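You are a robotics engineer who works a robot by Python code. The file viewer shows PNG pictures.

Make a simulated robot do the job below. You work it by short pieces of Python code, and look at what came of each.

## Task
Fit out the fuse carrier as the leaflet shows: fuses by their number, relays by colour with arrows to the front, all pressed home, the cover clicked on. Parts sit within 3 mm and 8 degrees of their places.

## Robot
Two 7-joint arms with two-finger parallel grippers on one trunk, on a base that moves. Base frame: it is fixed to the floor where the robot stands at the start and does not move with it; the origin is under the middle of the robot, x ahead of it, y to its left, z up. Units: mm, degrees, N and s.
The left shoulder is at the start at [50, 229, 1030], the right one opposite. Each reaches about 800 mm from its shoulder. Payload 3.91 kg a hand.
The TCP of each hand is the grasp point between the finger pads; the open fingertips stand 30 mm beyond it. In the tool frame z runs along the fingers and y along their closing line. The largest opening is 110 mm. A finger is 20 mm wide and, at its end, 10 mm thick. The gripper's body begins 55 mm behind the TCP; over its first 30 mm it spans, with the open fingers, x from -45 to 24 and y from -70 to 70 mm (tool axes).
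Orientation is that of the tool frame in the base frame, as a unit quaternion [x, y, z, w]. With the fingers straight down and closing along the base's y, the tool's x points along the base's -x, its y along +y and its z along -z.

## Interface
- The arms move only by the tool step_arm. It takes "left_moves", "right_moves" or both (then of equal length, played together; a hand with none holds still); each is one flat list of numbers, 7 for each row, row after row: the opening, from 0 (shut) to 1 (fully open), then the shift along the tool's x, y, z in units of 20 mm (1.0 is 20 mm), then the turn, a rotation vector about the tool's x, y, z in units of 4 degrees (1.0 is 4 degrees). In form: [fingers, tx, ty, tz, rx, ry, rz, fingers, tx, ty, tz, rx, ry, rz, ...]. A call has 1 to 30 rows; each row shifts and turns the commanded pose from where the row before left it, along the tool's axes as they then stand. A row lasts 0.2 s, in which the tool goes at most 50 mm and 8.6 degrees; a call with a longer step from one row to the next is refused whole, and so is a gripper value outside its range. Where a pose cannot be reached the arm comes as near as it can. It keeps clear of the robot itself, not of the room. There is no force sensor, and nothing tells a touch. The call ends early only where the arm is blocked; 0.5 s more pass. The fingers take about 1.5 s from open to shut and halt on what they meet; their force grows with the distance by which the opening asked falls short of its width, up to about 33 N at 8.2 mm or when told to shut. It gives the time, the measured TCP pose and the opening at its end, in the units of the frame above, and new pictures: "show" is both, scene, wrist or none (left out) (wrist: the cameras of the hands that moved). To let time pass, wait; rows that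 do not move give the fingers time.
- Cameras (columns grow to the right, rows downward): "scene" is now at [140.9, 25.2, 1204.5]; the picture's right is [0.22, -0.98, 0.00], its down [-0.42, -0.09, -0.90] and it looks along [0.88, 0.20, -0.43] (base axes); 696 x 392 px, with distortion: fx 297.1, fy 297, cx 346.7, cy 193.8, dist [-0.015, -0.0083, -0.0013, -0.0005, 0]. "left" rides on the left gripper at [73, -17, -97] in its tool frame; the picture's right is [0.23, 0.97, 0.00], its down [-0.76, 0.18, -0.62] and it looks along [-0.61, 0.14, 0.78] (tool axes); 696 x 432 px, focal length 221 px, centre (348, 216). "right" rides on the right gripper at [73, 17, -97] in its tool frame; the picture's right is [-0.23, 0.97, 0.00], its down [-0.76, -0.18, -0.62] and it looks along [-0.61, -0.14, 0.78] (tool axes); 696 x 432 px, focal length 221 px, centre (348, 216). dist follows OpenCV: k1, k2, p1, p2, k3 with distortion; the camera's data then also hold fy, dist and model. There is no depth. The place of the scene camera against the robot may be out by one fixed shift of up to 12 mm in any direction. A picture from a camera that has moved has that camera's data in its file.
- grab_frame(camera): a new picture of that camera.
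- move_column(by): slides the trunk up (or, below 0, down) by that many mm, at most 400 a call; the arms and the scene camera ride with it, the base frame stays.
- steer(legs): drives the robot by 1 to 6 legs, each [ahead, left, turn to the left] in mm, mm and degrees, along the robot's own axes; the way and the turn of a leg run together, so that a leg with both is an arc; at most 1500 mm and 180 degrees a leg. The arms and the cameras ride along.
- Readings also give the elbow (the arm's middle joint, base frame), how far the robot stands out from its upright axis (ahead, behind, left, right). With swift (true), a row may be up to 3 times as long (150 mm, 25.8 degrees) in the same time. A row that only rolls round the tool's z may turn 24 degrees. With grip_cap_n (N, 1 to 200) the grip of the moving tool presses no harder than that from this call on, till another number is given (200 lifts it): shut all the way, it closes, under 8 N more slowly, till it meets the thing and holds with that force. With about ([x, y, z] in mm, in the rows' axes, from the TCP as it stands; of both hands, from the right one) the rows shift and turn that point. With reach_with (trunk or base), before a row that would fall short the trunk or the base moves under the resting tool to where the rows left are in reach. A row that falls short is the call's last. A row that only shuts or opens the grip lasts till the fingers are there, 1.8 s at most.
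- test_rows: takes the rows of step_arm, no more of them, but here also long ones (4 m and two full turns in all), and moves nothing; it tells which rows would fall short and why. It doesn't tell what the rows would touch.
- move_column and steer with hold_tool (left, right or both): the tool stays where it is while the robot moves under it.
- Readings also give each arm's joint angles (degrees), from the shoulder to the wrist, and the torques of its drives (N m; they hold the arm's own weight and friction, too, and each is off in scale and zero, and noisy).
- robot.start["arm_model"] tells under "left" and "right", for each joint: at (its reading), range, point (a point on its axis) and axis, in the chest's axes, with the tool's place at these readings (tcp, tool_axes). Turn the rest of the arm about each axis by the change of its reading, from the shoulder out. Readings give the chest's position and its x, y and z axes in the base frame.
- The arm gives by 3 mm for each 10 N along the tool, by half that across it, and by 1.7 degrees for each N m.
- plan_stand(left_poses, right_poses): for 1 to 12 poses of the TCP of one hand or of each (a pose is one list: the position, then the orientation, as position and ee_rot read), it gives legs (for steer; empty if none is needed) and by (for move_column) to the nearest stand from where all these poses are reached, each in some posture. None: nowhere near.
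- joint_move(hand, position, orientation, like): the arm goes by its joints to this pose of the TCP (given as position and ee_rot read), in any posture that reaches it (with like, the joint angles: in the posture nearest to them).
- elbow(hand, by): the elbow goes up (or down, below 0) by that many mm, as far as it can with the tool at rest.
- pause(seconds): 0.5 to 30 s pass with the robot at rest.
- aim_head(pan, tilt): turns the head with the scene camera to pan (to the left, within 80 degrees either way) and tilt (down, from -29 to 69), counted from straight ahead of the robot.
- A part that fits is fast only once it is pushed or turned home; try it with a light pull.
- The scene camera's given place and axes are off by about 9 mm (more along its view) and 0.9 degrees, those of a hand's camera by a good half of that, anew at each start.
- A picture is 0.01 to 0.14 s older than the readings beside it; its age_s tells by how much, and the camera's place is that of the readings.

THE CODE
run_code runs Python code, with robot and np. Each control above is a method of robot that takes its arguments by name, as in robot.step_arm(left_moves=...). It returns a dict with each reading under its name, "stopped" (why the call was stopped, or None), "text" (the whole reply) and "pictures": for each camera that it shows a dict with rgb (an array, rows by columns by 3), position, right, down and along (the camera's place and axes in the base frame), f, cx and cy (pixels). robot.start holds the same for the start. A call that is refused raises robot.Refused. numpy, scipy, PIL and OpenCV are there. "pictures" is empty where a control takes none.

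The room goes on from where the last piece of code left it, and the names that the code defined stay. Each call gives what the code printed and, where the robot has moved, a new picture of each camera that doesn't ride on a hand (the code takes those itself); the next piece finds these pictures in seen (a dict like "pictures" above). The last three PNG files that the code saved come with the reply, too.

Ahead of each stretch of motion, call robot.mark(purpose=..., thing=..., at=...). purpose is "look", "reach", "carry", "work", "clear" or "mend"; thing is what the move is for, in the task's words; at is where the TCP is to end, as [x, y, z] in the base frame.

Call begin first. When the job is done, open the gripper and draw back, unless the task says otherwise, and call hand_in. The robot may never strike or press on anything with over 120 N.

Request:
begin()

```text
The code runs in /workdir/runs/start0.
clock: 0.0
left_position: [368.4, 295.3, 1117.2]
left_ee_rot: [-0.001, 1.0, 0.001, 0.001]
left_finger_gap: 110.0
left_joint angles: [-12.1, 134.1, 37.8, 99.0, 136.3, -98.9, 32.8]
left_joint torques: [6.96, 5.91, 4.96, -3.7, 0.07, -0.06, 0.03]
left_elbow: [113.9, 444.3, 1244.2]
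right_position: [412.7, -62.9, 1169.5]
right_ee_rot: [0.001, 1.0, 0.0, 0.0]
right_finger_gap: 110.1
right_joint angles: [128.9, 16.5, -84.4, 72.1, -56.8, 115.2, -114.8]
right_joint torques: [12.01, 1.41, 5.83, -1.17, -0.12, -0.19, -0.03]
right_elbow: [284.2, -300.6, 1224.2]
trunk travel left (down, up): [-250.0, 253.0]
robot x, y, heading: [1.6, -0.7, -0.1]
stands out: [457.0, 295.0, 518.0, 363.0]
chest position: [0.2, -1.2, 1030.8]
chest axes: [[1.0, 0.0, 0.0], [0.0, 1.0, 0.0], [0.0, 0.0, 1.0]]
head pan, tilt: [12.7, 25.5]
at 0 s; pictures: scene
```

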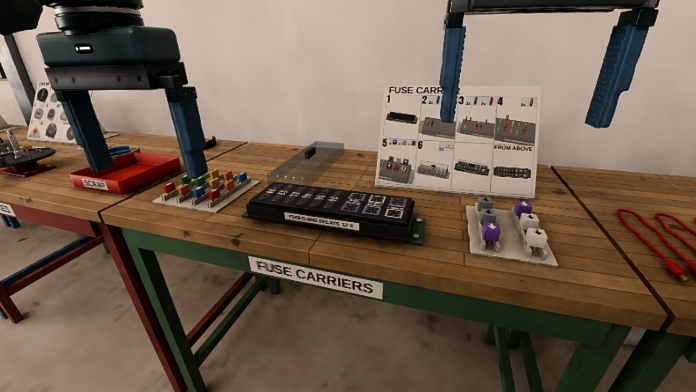

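```python
import numpy as np, cv2
from PIL import Image
print({k:(v if k not in('pictures','arm_model') else None) for k,v in robot.start.items()})
print(robot.start['arm_model'])
for c in ['scene','left','right']:
    r=robot.grab_frame(camera=c)
    p=r['pictures'][c]
    print(c,{k:v for k,v in p.items() if k!='rgb'})
    im=Image.fromarray(p['rgb']); im=im.resize((im.width*2,im.height*2),Image.LANCZOS); im.save(f'{c}0.png')
```

```text
{'stopped': None, 'text': 'clock: 0.0\nleft_position: [368.4, 295.3, 1117.2]\nleft_ee_rot: [-0.001, 1.0, 0.001, 0.001]\nleft_finger_gap: 110.0\nleft_joint angles: [-12.1, 134.1, 37.8, 99.0, 136.3, -98.9, 32.8]\nleft_joint torques: [6.96, 5.91, 4.96, -3.7, 0.07, -0.06, 0.03]\nleft_elbow: [113.9, 444.3, 1244.2]\nright_position: [412.7, -62.9, 1169.5]\nright_ee_rot: [0.001, 1.0, 0.0, 0.0]\nright_finger_gap: 110.1\nright_joint angles: [128.9, 16.5, -84.4, 72.1, -56.8, 115.2, -114.8]\nright_joint torques: [12.01, 1.41, 5.83, -1.17, -0.12, -0.19, -0.03]\nright_elbow: [284.2, -300.6, 1224.2]\ntrunk travel left (down, up): [-250.0, 253.0]\nrobot x, y, heading: [1.6, -0.7, -0.1]\nstands out: [457.0, 295.0, 518.0, 363.0]\nchest position: [0.2, -1.2, 1030.8]\nchest axes: [[1.0, 0.0, 0.0], [0.0, 1.0, 0.0], [0.0, 0.0, 1.0]]\nhead pan, tilt: [12.7, 25.5]', 'clock': 0.0, 'left_position': [368.4, 295.3, 1117.2], 'left_ee_rot': [-0.001, 1.0, 0.001, 0.001], 'left_finger_gap': 110.0, 'left_joint angles': [-12.1, 134.1, 37.8, 99.0, 136.3, -98.9, 32.8], 'left_joint torques': [6.96, 5.91, 4.96, -3.7, 0.07, -0.06, 0.03], 'left_elbow': [113.9, 444.3, 1244.2], 'right_position': [412.7, -62.9, 1169.5], 'right_ee_rot': [0.001, 1.0, 0.0, 0.0], 'right_finger_gap': 110.1, 'right_joint angles': [128.9, 16.5, -84.4, 72.1, -56.8, 115.2, -114.8], 'right_joint torques':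 [12.01, 1.41, 5.83, -1.17, -0.12, -0.19, -0.03], 'right_elbow': [284.2, -300.6, 1224.2], 'trunk travel left (down, up)': [-250.0, 253.0], 'robot x, y, heading': [1.6, -0.7, -0.1], 'stands out': [457.0, 295.0, 518.0, 363.0], 'chest position': [0.2, -1.2, 1030.8], 'chest axes': [[1.0, 0.0, 0.0], [0.0, 1.0, 0.0], [0.0, 0.0, 1.0]], 'head pan, tilt': [12.7, 25.5], 'pictures': None, 'arm_model': None}
{'left': {'at': [-12.06, 134.11, 37.8, 99.03, 136.25, -98.91, 32.77], 'range': [[-66.0, 170.0], [-23.0, 147.0], [-147.0, 147.0], [2.0, 144.0], [-164.0, 164.0], [-115.0, 115.0], [-172.0, 172.0]], 'point': [[50.0, 164.6, 0.0], [50.0, 229.0, 0.0], [63.5, 295.8, 63.3], [112.4, 443.1, 216.3], [197.7, 404.6, 245.5], [367.3, 295.7, 277.2], [367.3, 295.7, 222.2]], 'axis': [[0.0, -1.0, 0.0], [0.9779, 0.0, -0.2089], [-0.1454, -0.718, -0.6807], [0.4809, 0.55, -0.6829], [-0.8311, 0.534, -0.1552], [-0.5405, -0.8414, -0.0003], [-0.0004, -0.0001, 1.0]], 'slides': [False, False, False, False, False, False, False], 'tcp': [367.4, 295.7, 87.2], 'tool_axes': [[-1.0, -0.001, -0.0004], [-0.001, 1.0, 0.0001], [0.0004, 0.0001, -1.0]]}, 'right': {'at': [128.86, 16.46, -84.4, 72.14, -56.79, 115.16, -114.75], 'range': [[-66.0, 170.0], [-23.0, 147.0], [-147.0, 147.0], [2.0, 144.0], [-164.0, 164.0], [-115.0, 115.0], [-172.0, 172.0]], 'point': [[50.0, -164.6, 0.0], [50.0, -229.0, 0.0], [119.5, -255.4, 56.0], [284.7, -297.7, 191.6], [334.4, -230.1, 242.3], [411.8, -62.5, 329.1], [411.8, -62.5, 274.1]], 'axis': [[0.0, -1.0, 0.0], [0.6274, 0.0, -0.7787], [0.7468, -0.2833, 0.6017], [-0.6459, -0.0936, 0.7576], [0.3797, 0.8216, 0.4253], [-0.9079, 0.4192, 0.0007], [-0.0006, 0.0004, -1.0]], 'slides': [False, False, False, False, False, False, False], 'tcp': [411.7, -62.5, 139.1], 'tool_axes': [[-1.0, 0.0005, 0.0006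], [0.0005, 1.0, 0.0004], [-0.0006, 0.0004, -1.0]]}}
scene {'position': array([ 140.9,   25.2, 1204.5]), 'right': array([ 0.2203, -0.9754,  0.    ]), 'down': array([-0.4195, -0.0947, -0.9028]), 'along': array([ 0.8806,  0.1989, -0.4301]), 'f': 297.1, 'cx': 346.7, 'cy': 193.8, 'fy': 297.0, 'dist': array([-0.015 , -0.0083, -0.0013, -0.0005,  0.    ]), 'model': 'radial', 'age_s': 0.052}
left {'position': array([ 295.3,  279.6, 1213.7]), 'right': array([-2.287e-01,  9.735e-01,  2.000e-04]), 'down': array([0.7604, 0.1785, 0.6245]), 'along': array([ 0.6079,  0.1429, -0.781 ]), 'f': 221.0, 'cx': 348.0, 'cy': 216.0, 'age_s': 0.026}
right {'position': array([ 339.3,  -42.8, 1265. ]), 'right': array([0.2291, 0.9734, 0.0012]), 'down': array([ 0.7611, -0.1799,  0.6232]), 'along': array([ 0.6067, -0.1418, -0.7821]), 'f': 221.0, 'cx': 348.0, 'cy': 216.0, 'age_s': 0.031}
at 0 s; pictures: scene0.png, left0.png, right0.png
```

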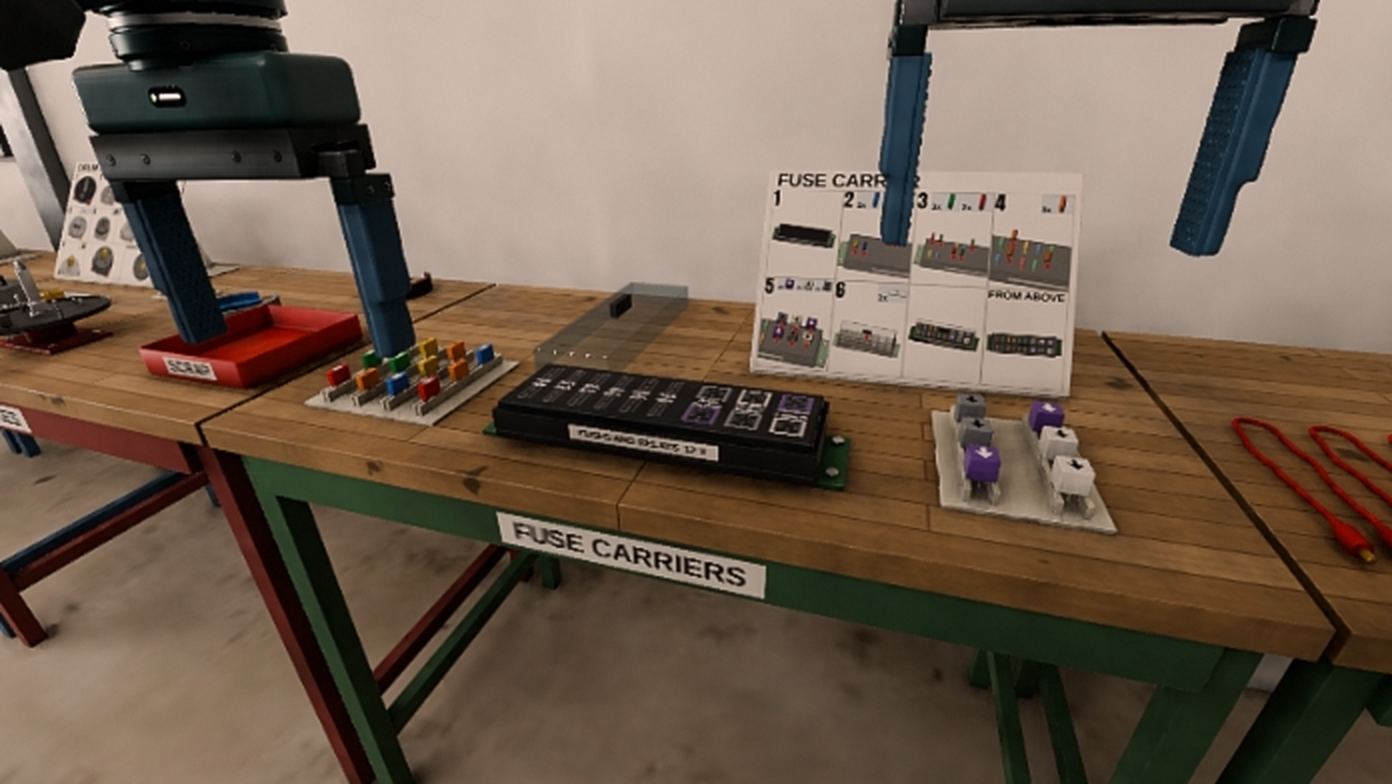

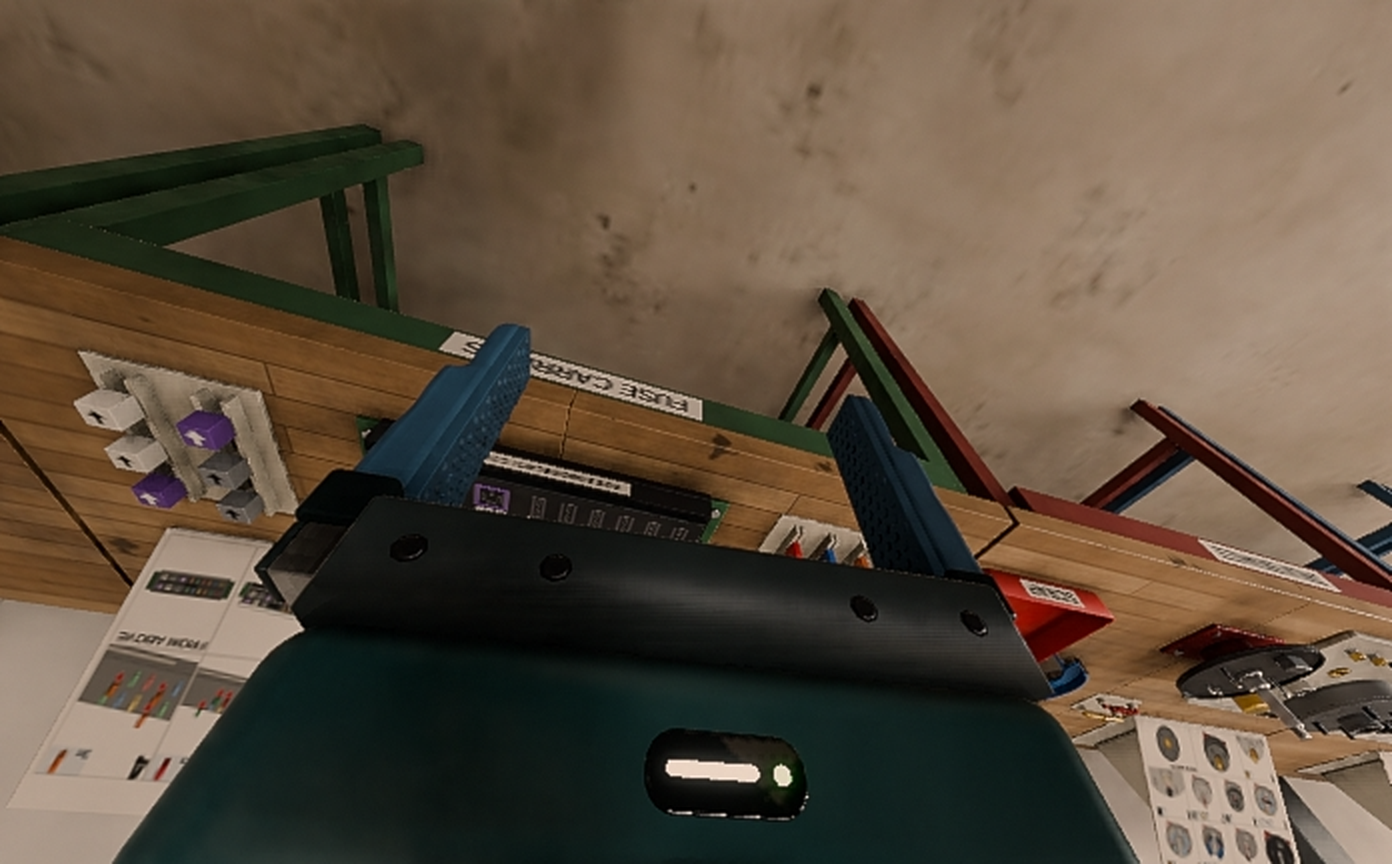

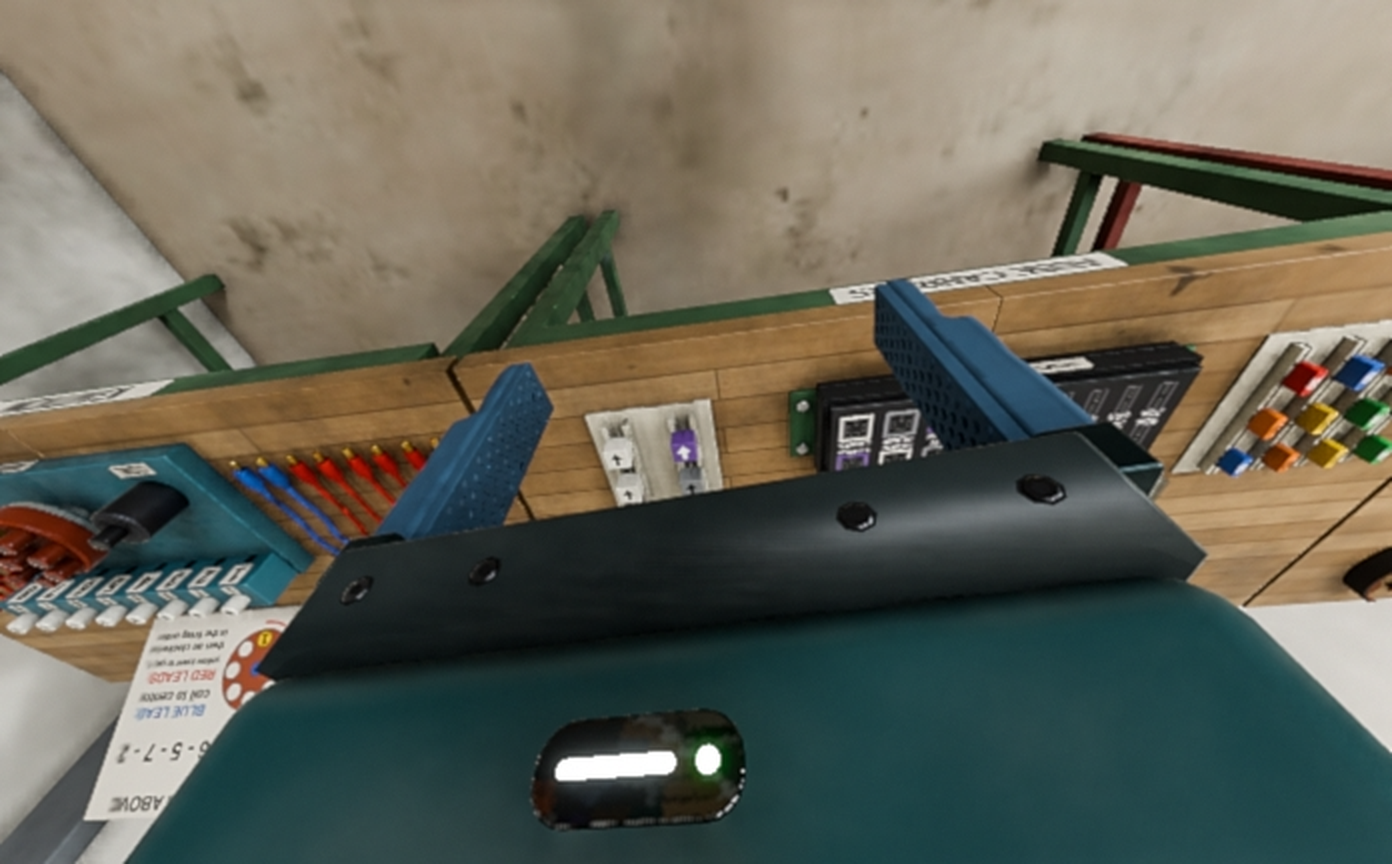

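```python
from scipy.spatial.transform import Rotation as Rot
def ray(p,u,v):
    if 'dist' in p and p['dist'] is not None:
        K=np.array([[p['f'],0,p['cx']],[0,p.get('fy',p['f']),p['cy']],[0,0,1]])
        x,y=cv2.undistortPoints(np.array([[[u,v]]],float),K,np.array(p['dist']))[0,0]
    else:
        x,y=(u-p['cx'])/p['f'],(v-p['cy'])/p['f']
    d=np.array(p['along'])+x*np.array(p['right'])+y*np.array(p['down'])
    return np.array(p['position'],float),d/np.linalg.norm(d)
def proj(p,P):
    P=np.atleast_2d(np.array(P,float))-np.array(p['position'])
    c=np.stack([P@p['right'],P@p['down'],P@p['along']],1)
    if 'dist' in p and p['dist'] is not None:
        K=np.array([[p['f'],0,p['cx']],[0,p.get('fy',p['f']),p['cy']],[0,0,1]])
        return cv2.projectPoints(c,np.zeros(3),np.zeros(3),K,np.array(p['dist']))[0][:,0]
    return np.stack([p['cx']+p['f']*c[:,0]/c[:,2],p['cy']+p['f']*c[:,1]/c[:,2]],1)
def onz(p,u,v,z):
    o,d=ray(p,u,v); return o+d*(z-o[2])/d[2]
def tri(obs):
    A=np.zeros((3,3));b=np.zeros(3)
    for p,u,v in obs:
        o,d=ray(p,u,v);M=np.eye(3)-np.outer(d,d);A+=M;b+=M@o
    X=np.linalg.solve(A,b)
    return X,[round(float(np.linalg.norm(np.cross(X-ray(p,u,v)[0],ray(p,u,v)[1]))),1) for p,u,v in obs]
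def crop(p,box,s,name,rot=False):
    a=p['rgb'] if isinstance(p,dict) else p
    im=Image.fromarray(a).crop(box); im=im.resize((im.width*s,im.height*s),Image.BICUBIC)
    if rot: im=im.rotate(180)
    im.save(name)
def grab(c): return robot.grab_frame(camera=c)['pictures'][c]
S0,L0,R0=grab('scene'),grab('left'),grab('right')
np.set_printoptions(precision=1,suppress=True)
print(tri([(S0,491,226.5),(L0,98,218),(R0,342,226)]))
print(tri([(S0,557.5,266),(L0,39.5,175.5),(R0,293,207)]))
print(tri([(S0,470.5,251),(L0,130.5,195),(R0,355,200)]))
crop(S0,(365,78,555,208),7,'a.png')
crop(S0,(140,130,440,260),4,'b.png')
```

```text
(array([ 661. , -129.3,  895.7]), [15.2, 10.6, 8.3])
(array([ 611.5, -234.4,  859. ]), [16.3, 11.9, 9.6])
(array([625.8, -91.5, 856.9]), [17.9, 12.7, 8.9])
at 0 s; pictures: a.png, b.png
```

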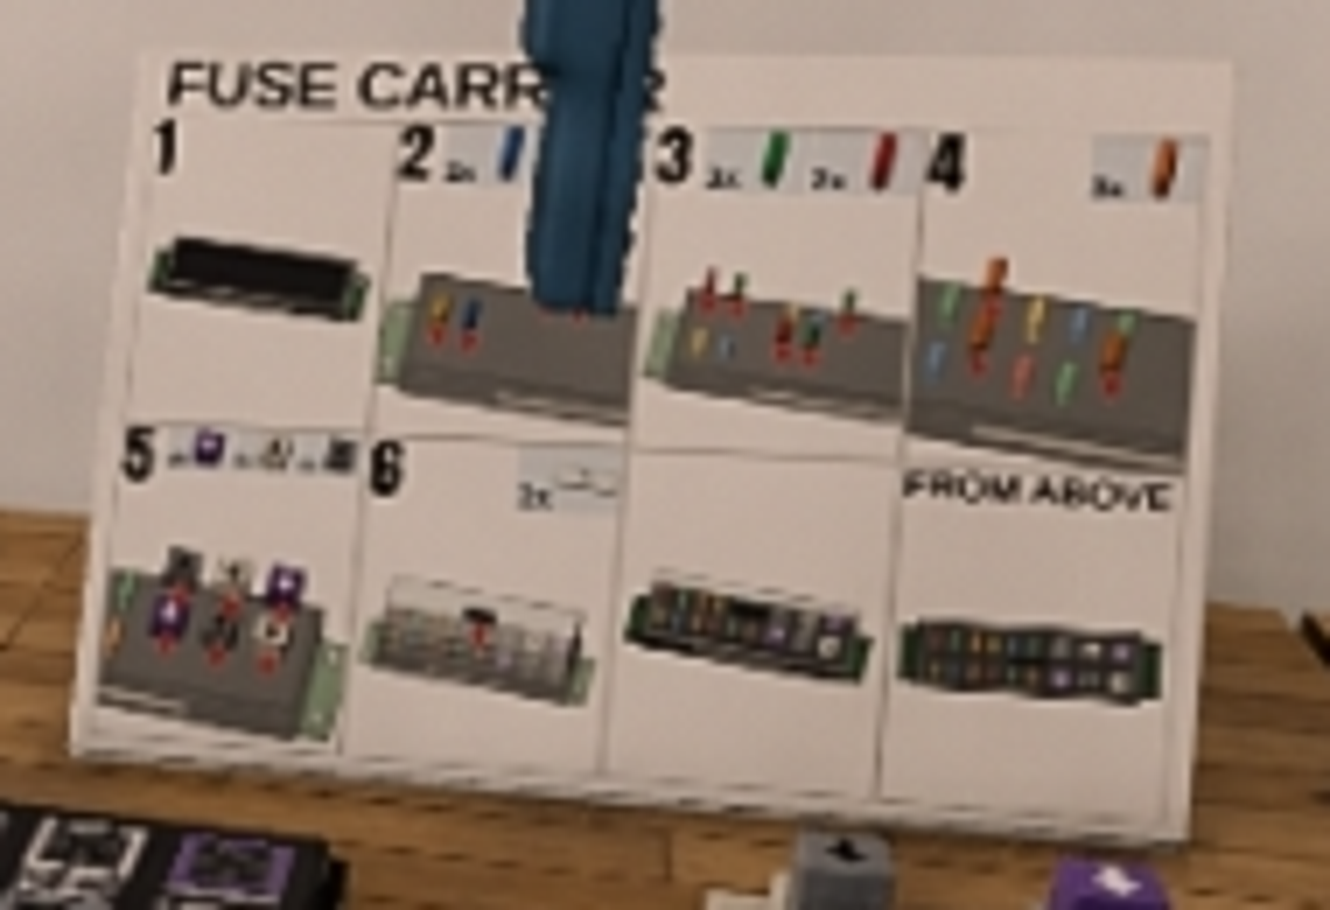

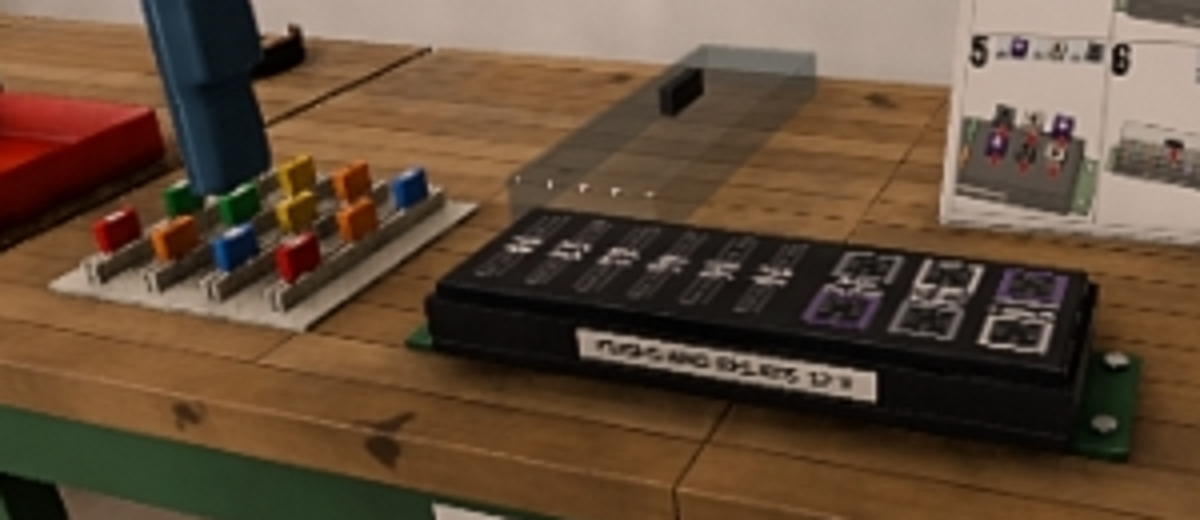

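```python
zt=857
for n,(u,v,z) in dict(edgeL=(100,212,zt),edgeM=(309,251,zt),edgeR=(667,315,zt),carFL=(242,216,zt),carFR=(422.5,244,zt),carBR=(425,219,zt),
   trayFL=(152,201,zt),trayFR=(216,212,zt),trayBR=(259,181,zt),relFL=(470.5,251,zt),relFR=(557.5,266,zt),relBL=(466,205,zt),
   leafL=(375,185,zt),leafR=(535,198,zt),covFL=(268,185,zt),covBR=(344,150,zt),covH=(310,151,zt+45)).items():
    print(n,onz(S0,u,v,z))
```

```text
edgeL [617.9 748.8 857. ]
edgeM [584.7 200.3 857. ]
edgeR [ 545.  -374.7  857. ]
carFL [679.3 399.4 857. ]
carFR [656.9 -14.5 857. ]
carBR [760.  -20.5 857. ]
trayFL [697.2 670.3 857. ]
trayFR [682.7 471.1 857. ]
trayBR [881.2 461.4 857. ]
relFL [ 653.  -105.7  857. ]
relFR [ 638.6 -254.6  857. ]
relBL [ 854.2 -122.7  857. ]
leafL [928.3 118.9 857. ]
leafR [ 936.4 -308.6  857. ]
covFL [859.8 421.7 857. ]
covBR [1241.3  284.6  857. ]
covH [1062.2  361.   902. ]
at 0 s; pictures: none, as the robot has not moved
```

```python
print(tri([(L0,98,218),(R0,342,226)]))
print(tri([(L0,39.5,175.5),(R0,293,207)]))
print(tri([(L0,130.5,195),(R0,355,200)]))
crop(L0,(0,150,400,290),3,'a.png')
crop(R0,(280,120,696,260),3,'b.png')
crop(S0,(230,180,580,310),4,'c.png')
```

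```text
(array([ 669.2, -133.1,  877.9]), [3.0, 3.0])
(array([ 619.2, -241.8,  838.2]), [5.0, 5.0])
(array([632.7, -93.1, 836.3]), [3.2, 3.2])
at 0 s; pictures: a.png, b.png, c.png
```

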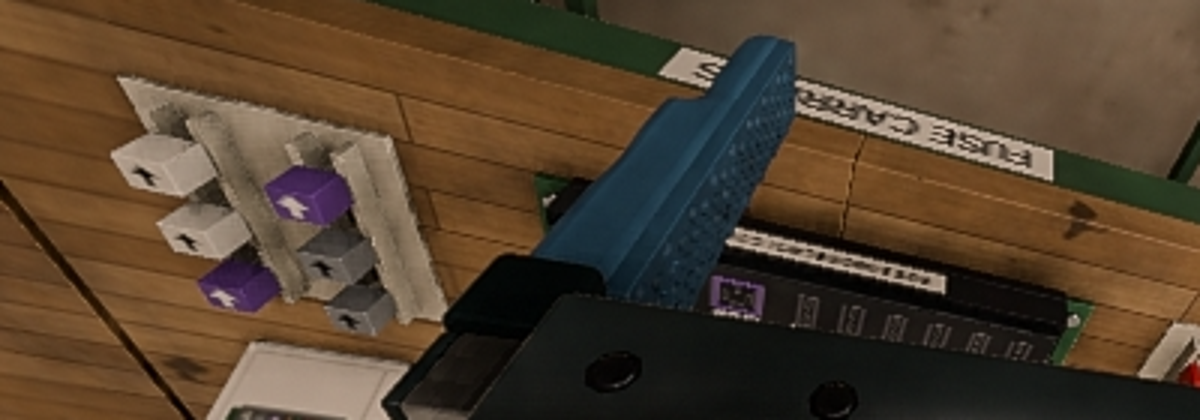

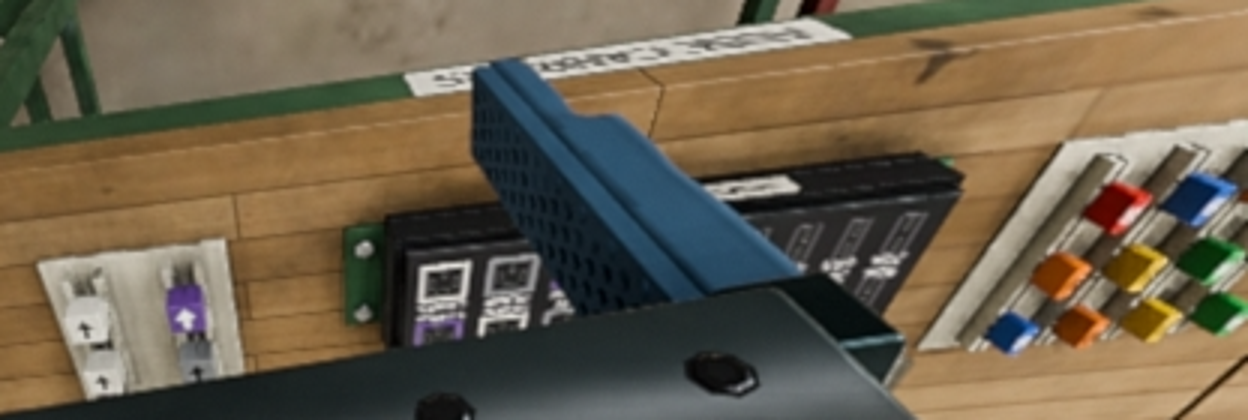

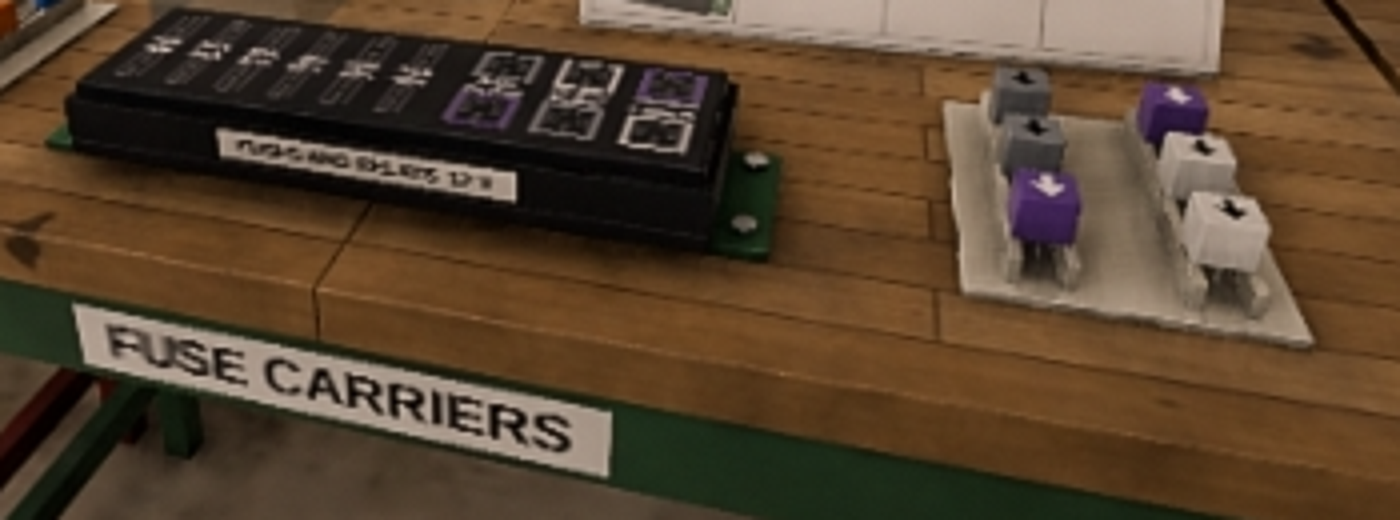

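```python
zt=837
for u,v in [(228,183),(498,150.5),(650,129)]: print('R',onz(R0,u,v,zt))
for u,v in [(60,139),(285,200),(508,261)]: print('L',onz(L0,u,v,zt))
print('carrier',onz(R0,395,196,zt),onz(R0,395,228,zt),onz(L0,364,251,zt), onz(L0,178.5,207.5,zt))
print('tray',onz(R0,634,167.5,zt),onz(R0,586,236,zt),onz(L0,391,257,zt))
```

```text
R [ 519.5 -357.3  837. ]
R [577.1 210.7 837. ]
R [598.1 482.6 837. ]
L [ 537.  -168.4  837. ]
L [577.1 212.3 837. ]
L [639.4 789.  837. ]
carrier [638.8  -1.2 837. ] [738.  -11.1 837. ] [688.4 413.1 837. ] [648.1  -6.1 837. ]
tray [682.8 497.2 837. ] [884.2 483.2 837. ] [694.3 486.6 837. ]
at 0 s; pictures: none, as the robot has not moved
```

```python
robot.mark(purpose="reach",thing="fuse carrier bench",at=[705,505,1117])
r=robot.steer(legs=[[298,260,-5.5]])
print(r['text'])
S1=r['pictures']['scene']
robot.mark(purpose="look",thing="leaflet and fuse carrier",at=r['left_position'])
r=robot.aim_head(pan=0,tilt=42)
print(r['text'])
S2=r['pictures']['scene']
L1,R1=grab('left'),grab('right')
crop(S2,(0,0,696,392),2,'a.png');crop(L1,(0,0,696,432),2,'b.png',True);crop(R1,(0,0,696,432),2,'c.png',True)
```

```text
clock: 3.0
left_position: [695.9, 501.4, 1116.9]
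left_ee_rot: [0.047, 0.999, -0.001, 0.0]
left_finger_gap: 110.0
left_joint angles: [-12.1, 134.1, 37.8, 99.0, 136.3, -98.9, 32.8]
left_joint torques: [7.24, 5.92, 4.95, -3.42, 0.02, -0.03, 0.03]
left_elbow: [456.8, 671.0, 1248.1]
right_position: [705.6, 140.6, 1168.8]
right_ee_rot: [0.048, 0.999, 0.001, 0.0]
right_finger_gap: 110.1
right_joint angles: [128.9, 16.4, -84.4, 72.1, -56.8, 115.2, -114.8]
right_joint torques: [12.23, 1.84, 6.05, -0.89, -0.16, -0.3, -0.02]
right_elbow: [562.4, -83.6, 1222.0]
trunk travel left (down, up): [-250.0, 253.0]
robot x, y, heading: [306.9, 241.5, -5.5]
stands out: [457.0, 295.0, 517.0, 363.0]
chest position: [301.9, 240.5, 1030.4]
chest axes: [[0.9954, -0.0955, 0.0004], [0.0955, 0.9954, 0.0003], [-0.0005, -0.0003, 1.0]]
head pan, tilt: [12.7, 25.5]
clock: 4.1
left_position: [696.6, 501.6, 1117.7]
left_ee_rot: [0.047, 0.999, -0.001, 0.0]
left_finger_gap: 110.0
left_joint angles: [-12.1, 134.1, 37.8, 99.0, 136.3, -98.9, 32.8]
left_joint torques: [6.88, 5.92, 5.08, -3.75, 0.07, -0.06, 0.03]
left_elbow: [456.8, 671.0, 1248.1]
right_position: [706.8, 140.3, 1169.2]
right_ee_rot: [0.048, 0.999, 0.001, 0.0]
right_finger_gap: 110.1
right_joint angles: [128.9, 16.5, -84.4, 72.1, -56.8, 115.2, -114.8]
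right_joint torques: [12.38, 1.32, 5.89, -1.23, -0.12, -0.21, -0.02]
right_elbow: [562.4, -83.6, 1222.0]
trunk travel left (down, up): [-250.0, 253.0]
robot x, y, heading: [307.2, 241.8, -5.5]
stands out: [457.0, 295.0, 518.0, 363.0]
chest position: [302.7, 242.3, 1030.3]
chest axes: [[0.9954, -0.0955, 0.0], [0.0955, 0.9954, 0.0], [0.0, 0.0, 1.0]]
head pan, tilt: [0.0, 41.9]
at 4 s; pictures: scene, a.png, b.png, c.png
```

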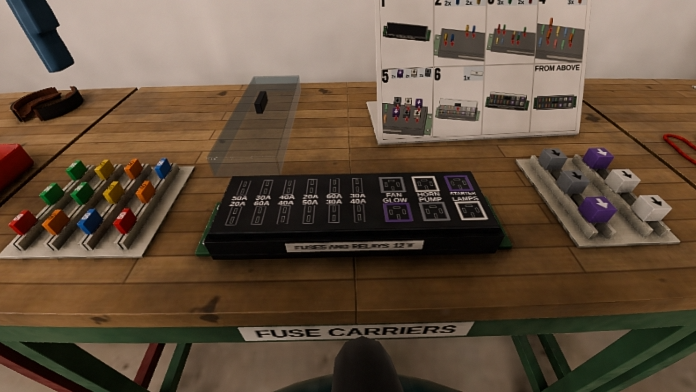

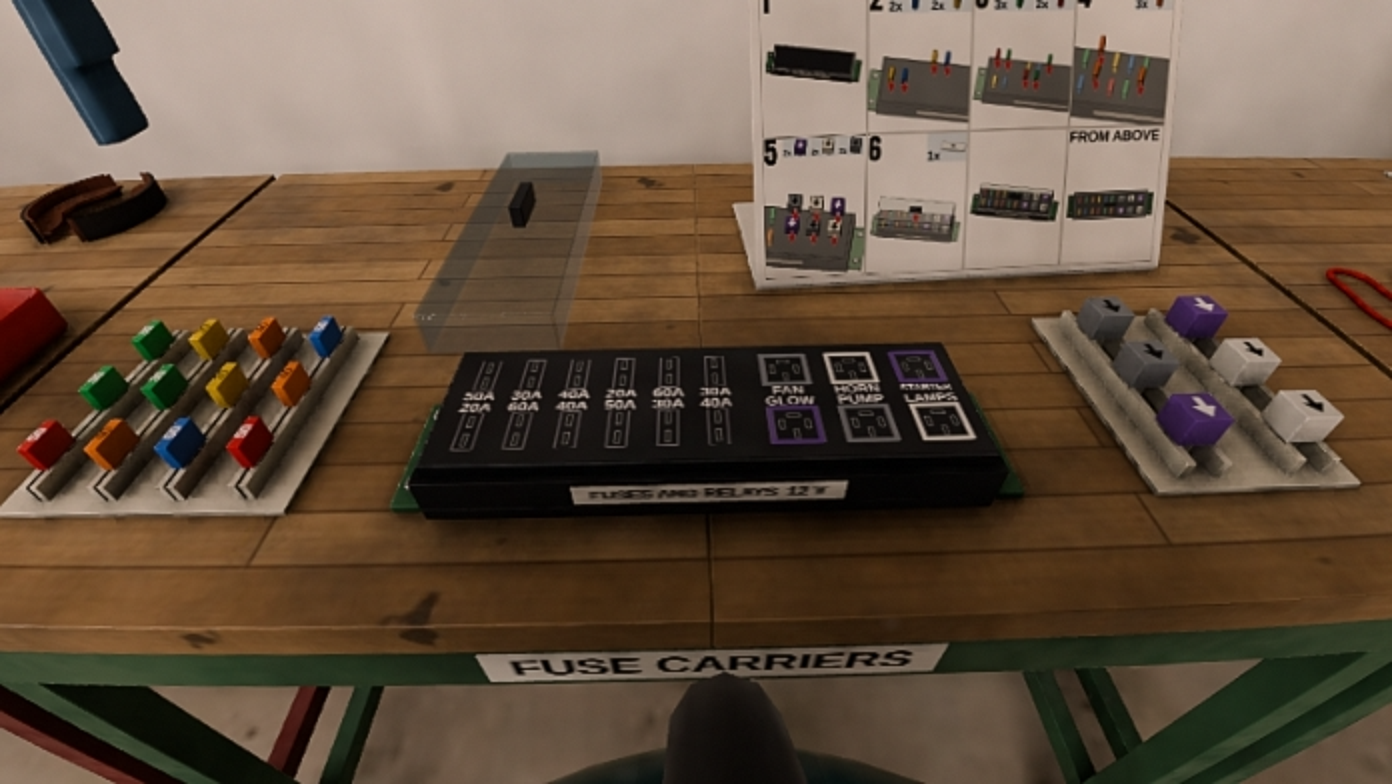

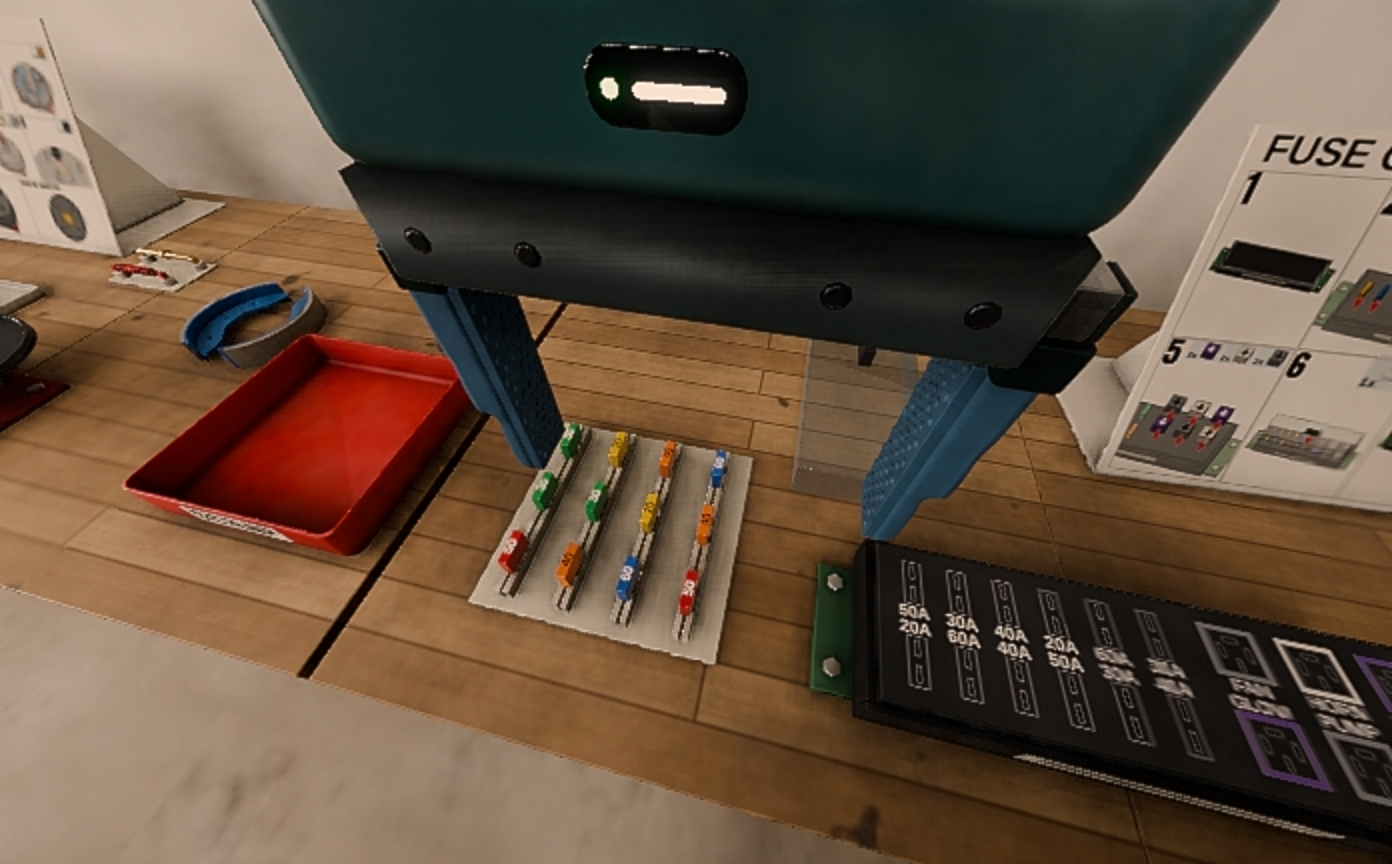

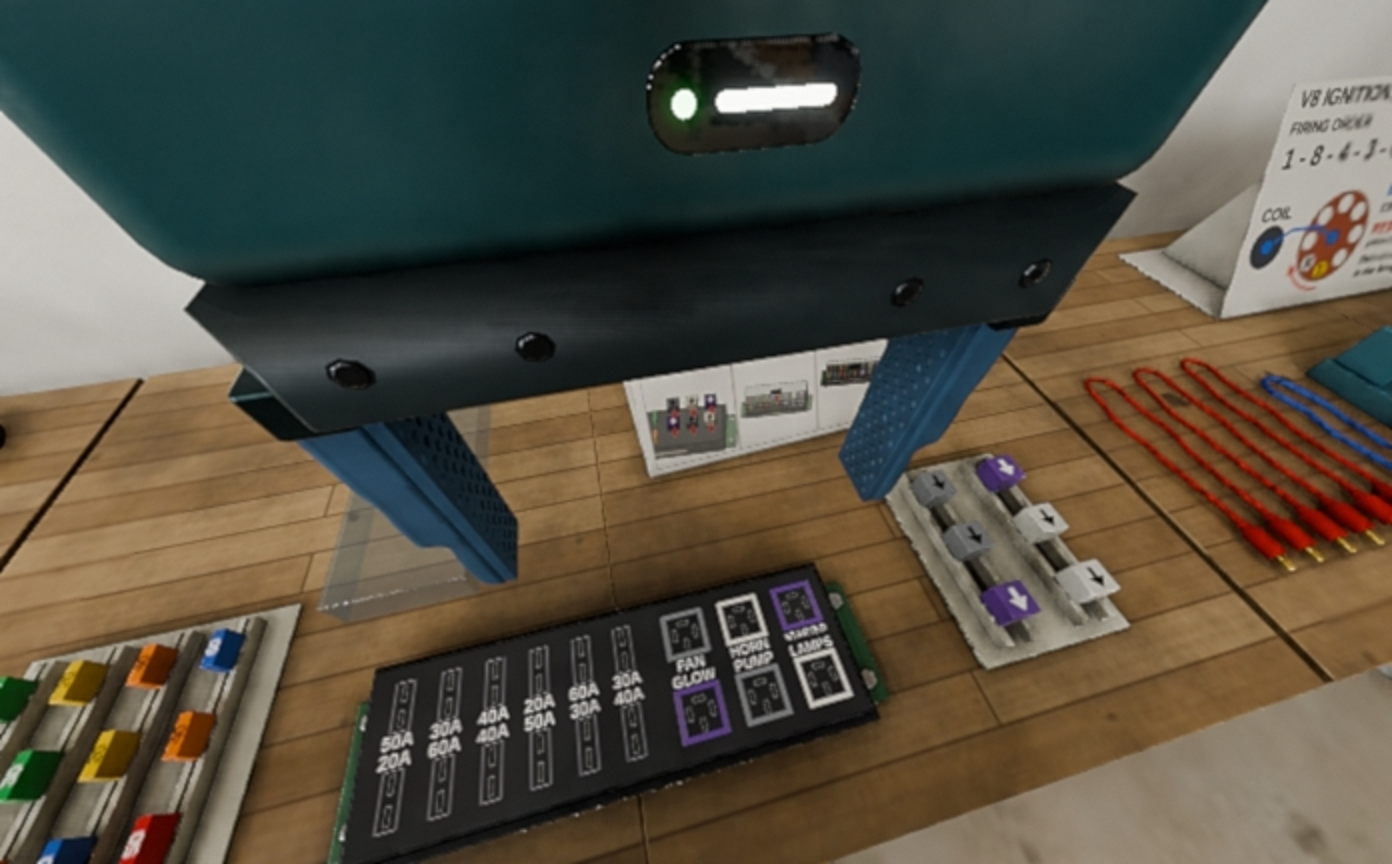

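```python
def grabn(c,n=6):
    rs=[robot.grab_frame(camera=c) for _ in range(n)]
    p=dict(rs[-1]['pictures'][c]); p['rgb']=np.clip(np.mean([r['pictures'][c]['rgb'].astype(float) for r in rs],0)+.5,0,255).astype(np.uint8)
    p['allpos']=np.array([r['pictures'][c]['position'] for r in rs])
    p['keys']=list(rs[-1].keys())
    return p
S2=grabn('scene');L1=grabn('left');R1=grabn('right')
print(L1['allpos'],L1['keys'],R1['allpos'])
print(robot.grab_frame(camera='left')['text'])
np.set_printoptions(precision=2,suppress=True)
for p,h in((L1,'left'),(R1,'right')):
    Rt=Rot.from_quat(r[h+'_ee_rot']).as_matrix()
    print(Rt.T@(p['position']-np.array(r[h+'_position'])),Rt.T@p['right'],Rt.T@p['down'],Rt.T@p['along'])
crop(L1,(310,90,470,230),7,'a.png',True)
crop(S2,(365,0,600,150),6,'b.png')
crop(R1,(120,0,540,220),3,'c.png',True)
```

```text
[[ 624.   491.4 1213.6]
 [ 624.   491.4 1213.6]
 [ 624.   491.4 1213.6]
 [ 624.   491.4 1213.6]
 [ 624.   491.4 1213.6]
 [ 624.   491.4 1213.6]] ['stopped', 'text', 'taken', 'pictures'] [[ 636.1  166.2 1266.4]
 [ 636.1  166.2 1266.4]
 [ 636.1  166.2 1266.4]
 [ 636.1  166.2 1266.4]
 [ 636.1  166.2 1266.4]
 [ 636.1  166.2 1266.4]]
taken
[ 71.31 -17.16 -95.87] [ 0.23  0.97 -0.  ] [-0.76  0.17 -0.63] [-0.61  0.14  0.78]
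[ 72.87  19.2  -97.15] [-0.23  0.97  0.  ] [-0.76 -0.18 -0.62] [-0.61 -0.14  0.78]
at 4 s; pictures: a.png, b.png, c.png
```

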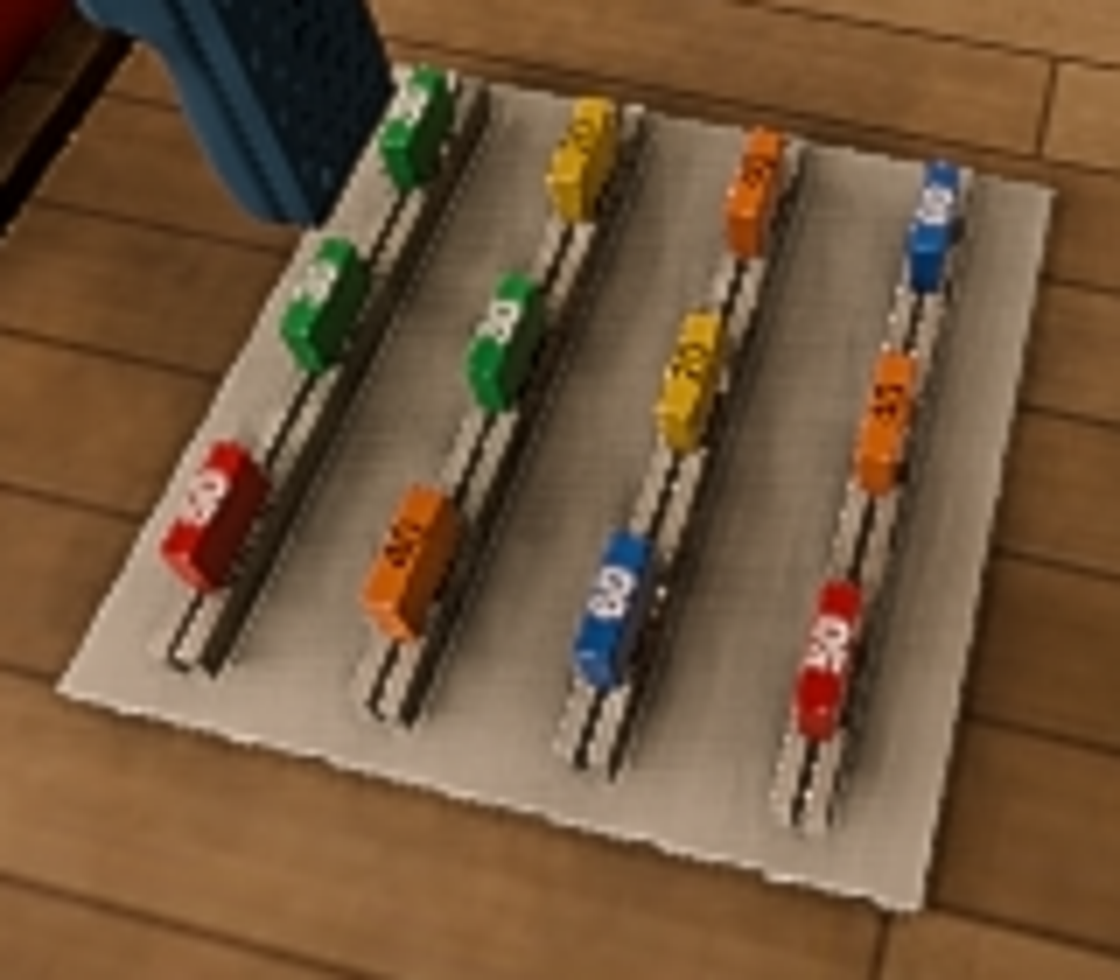

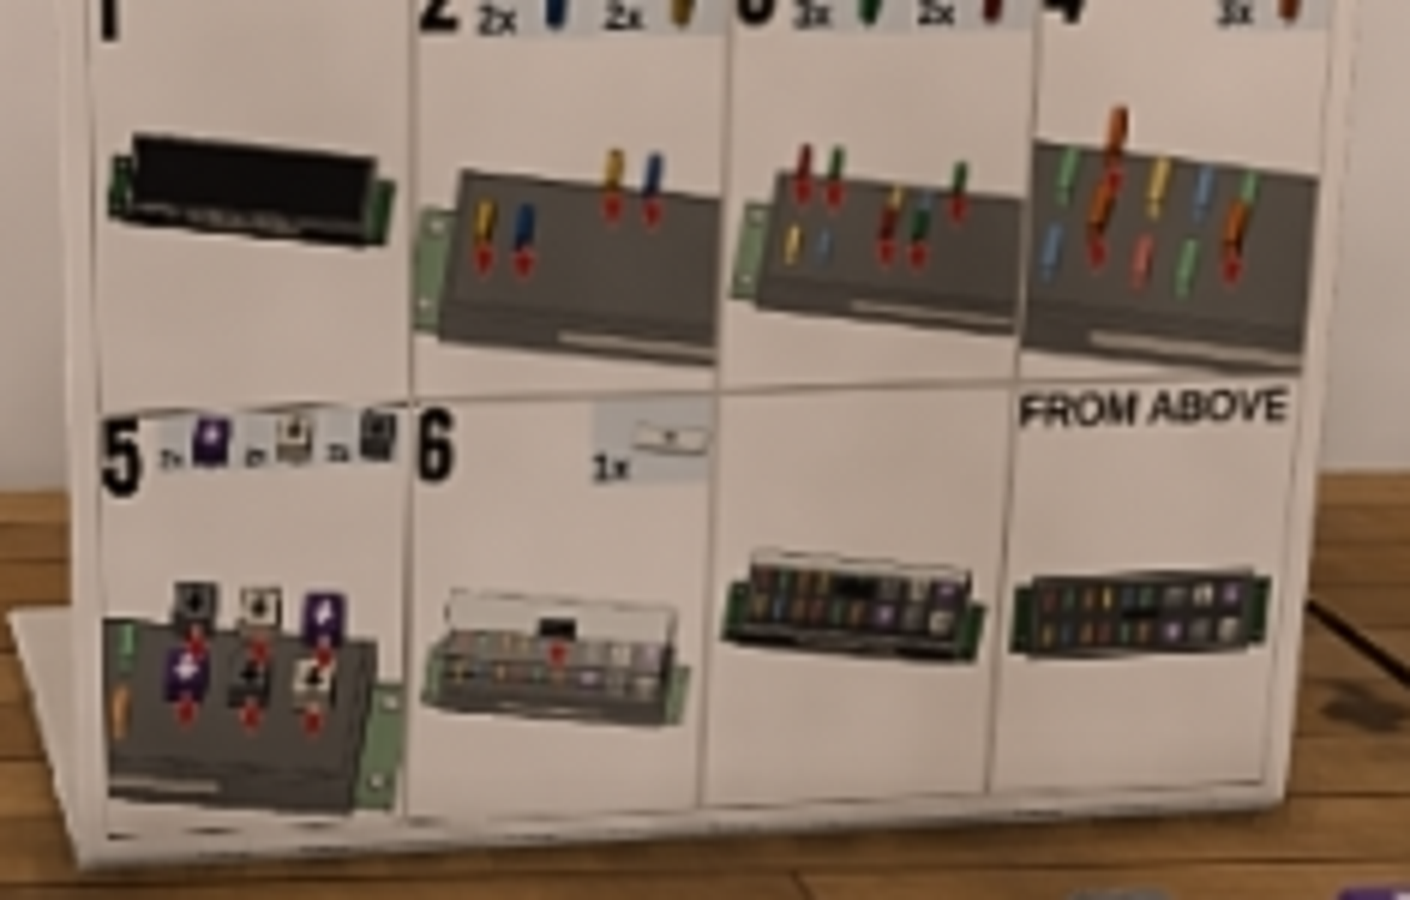

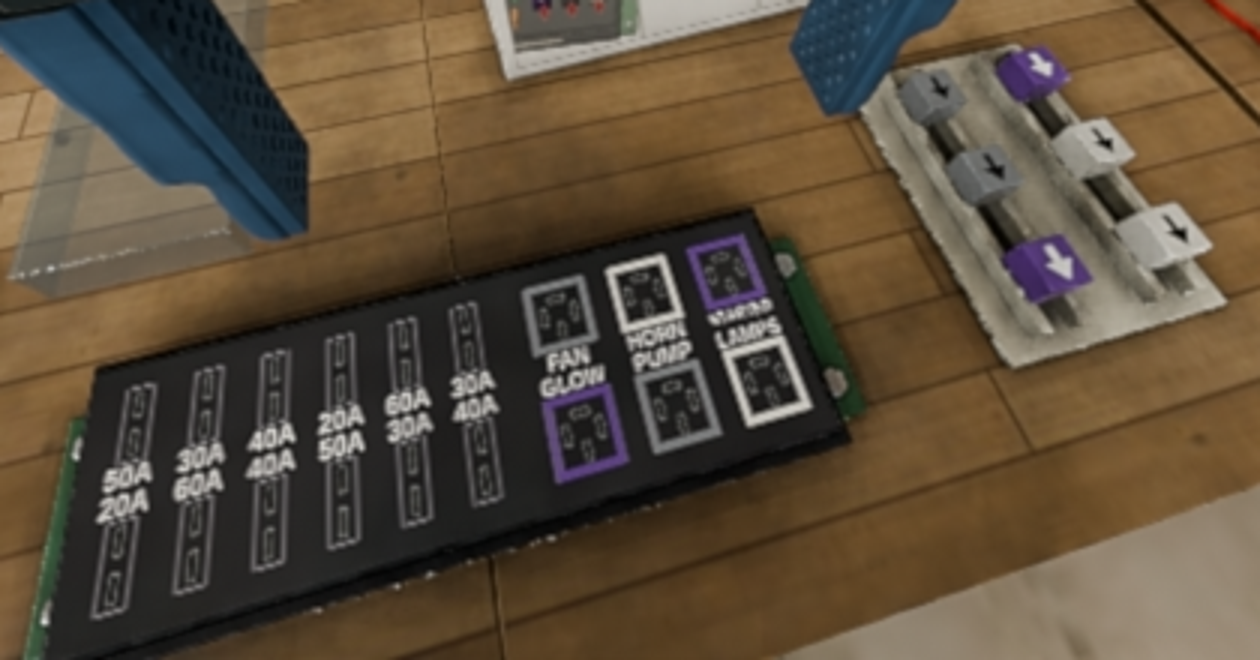

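```python
RD1=r
def un(u,v): return 695.5-u/2+0.25-0.25, 431.5-v/2   # from rotated 2x picture
print(tri([(L1,*un(1282,749)),(R1,*un(702,713))]))
print(tri([(L1,*un(1232,653)),(R1,*un(685,633))]))
print(tri([(L1,*un(917,660)),(R1,*un(390,804))]))
print(tri([(L1,*un(753,457)),(R1,*un(301,604))]))
def ortho(p,o,yaw,z,ext,s):
    # picture: right = -y(local), down = -x(local); ext=(xmin,xmax,ymin,ymax), s px per mm
    xs=np.arange(ext[1],ext[0],-1/s);ys=np.arange(ext[3],ext[2],-1/s)
    Y,X=np.meshgrid(ys,xs);c,sn=np.cos(np.radians(yaw)),np.sin(np.radians(yaw))
    P=np.stack([o[0]+c*X-sn*Y,o[1]+sn*X+c*Y,np.full_like(X,z)],-1).reshape(-1,3)
    uv=proj(p,P).reshape(*X.shape,2).astype(np.float32)
    return cv2.remap(p['rgb'],uv[...,0],uv[...,1],cv2.INTER_CUBIC)
ims=[ortho(p,(712,200),-7,872,(-75,75,-220,220),3) for p in (R1,L1,S2)]
Image.fromarray(np.vstack(ims)).save('a.png')
```

```text
(array([678.91, 149.61, 891.66]), [7.7, 7.7])
(array([733.73, 144.4 , 888.58]), [6.4, 6.4])
(array([696.91, 356.66, 896.11]), [8.8, 8.8])
(array([876.79, 467.75, 854.35]), [5.7, 5.7])
at 4 s; pictures: a.png
```

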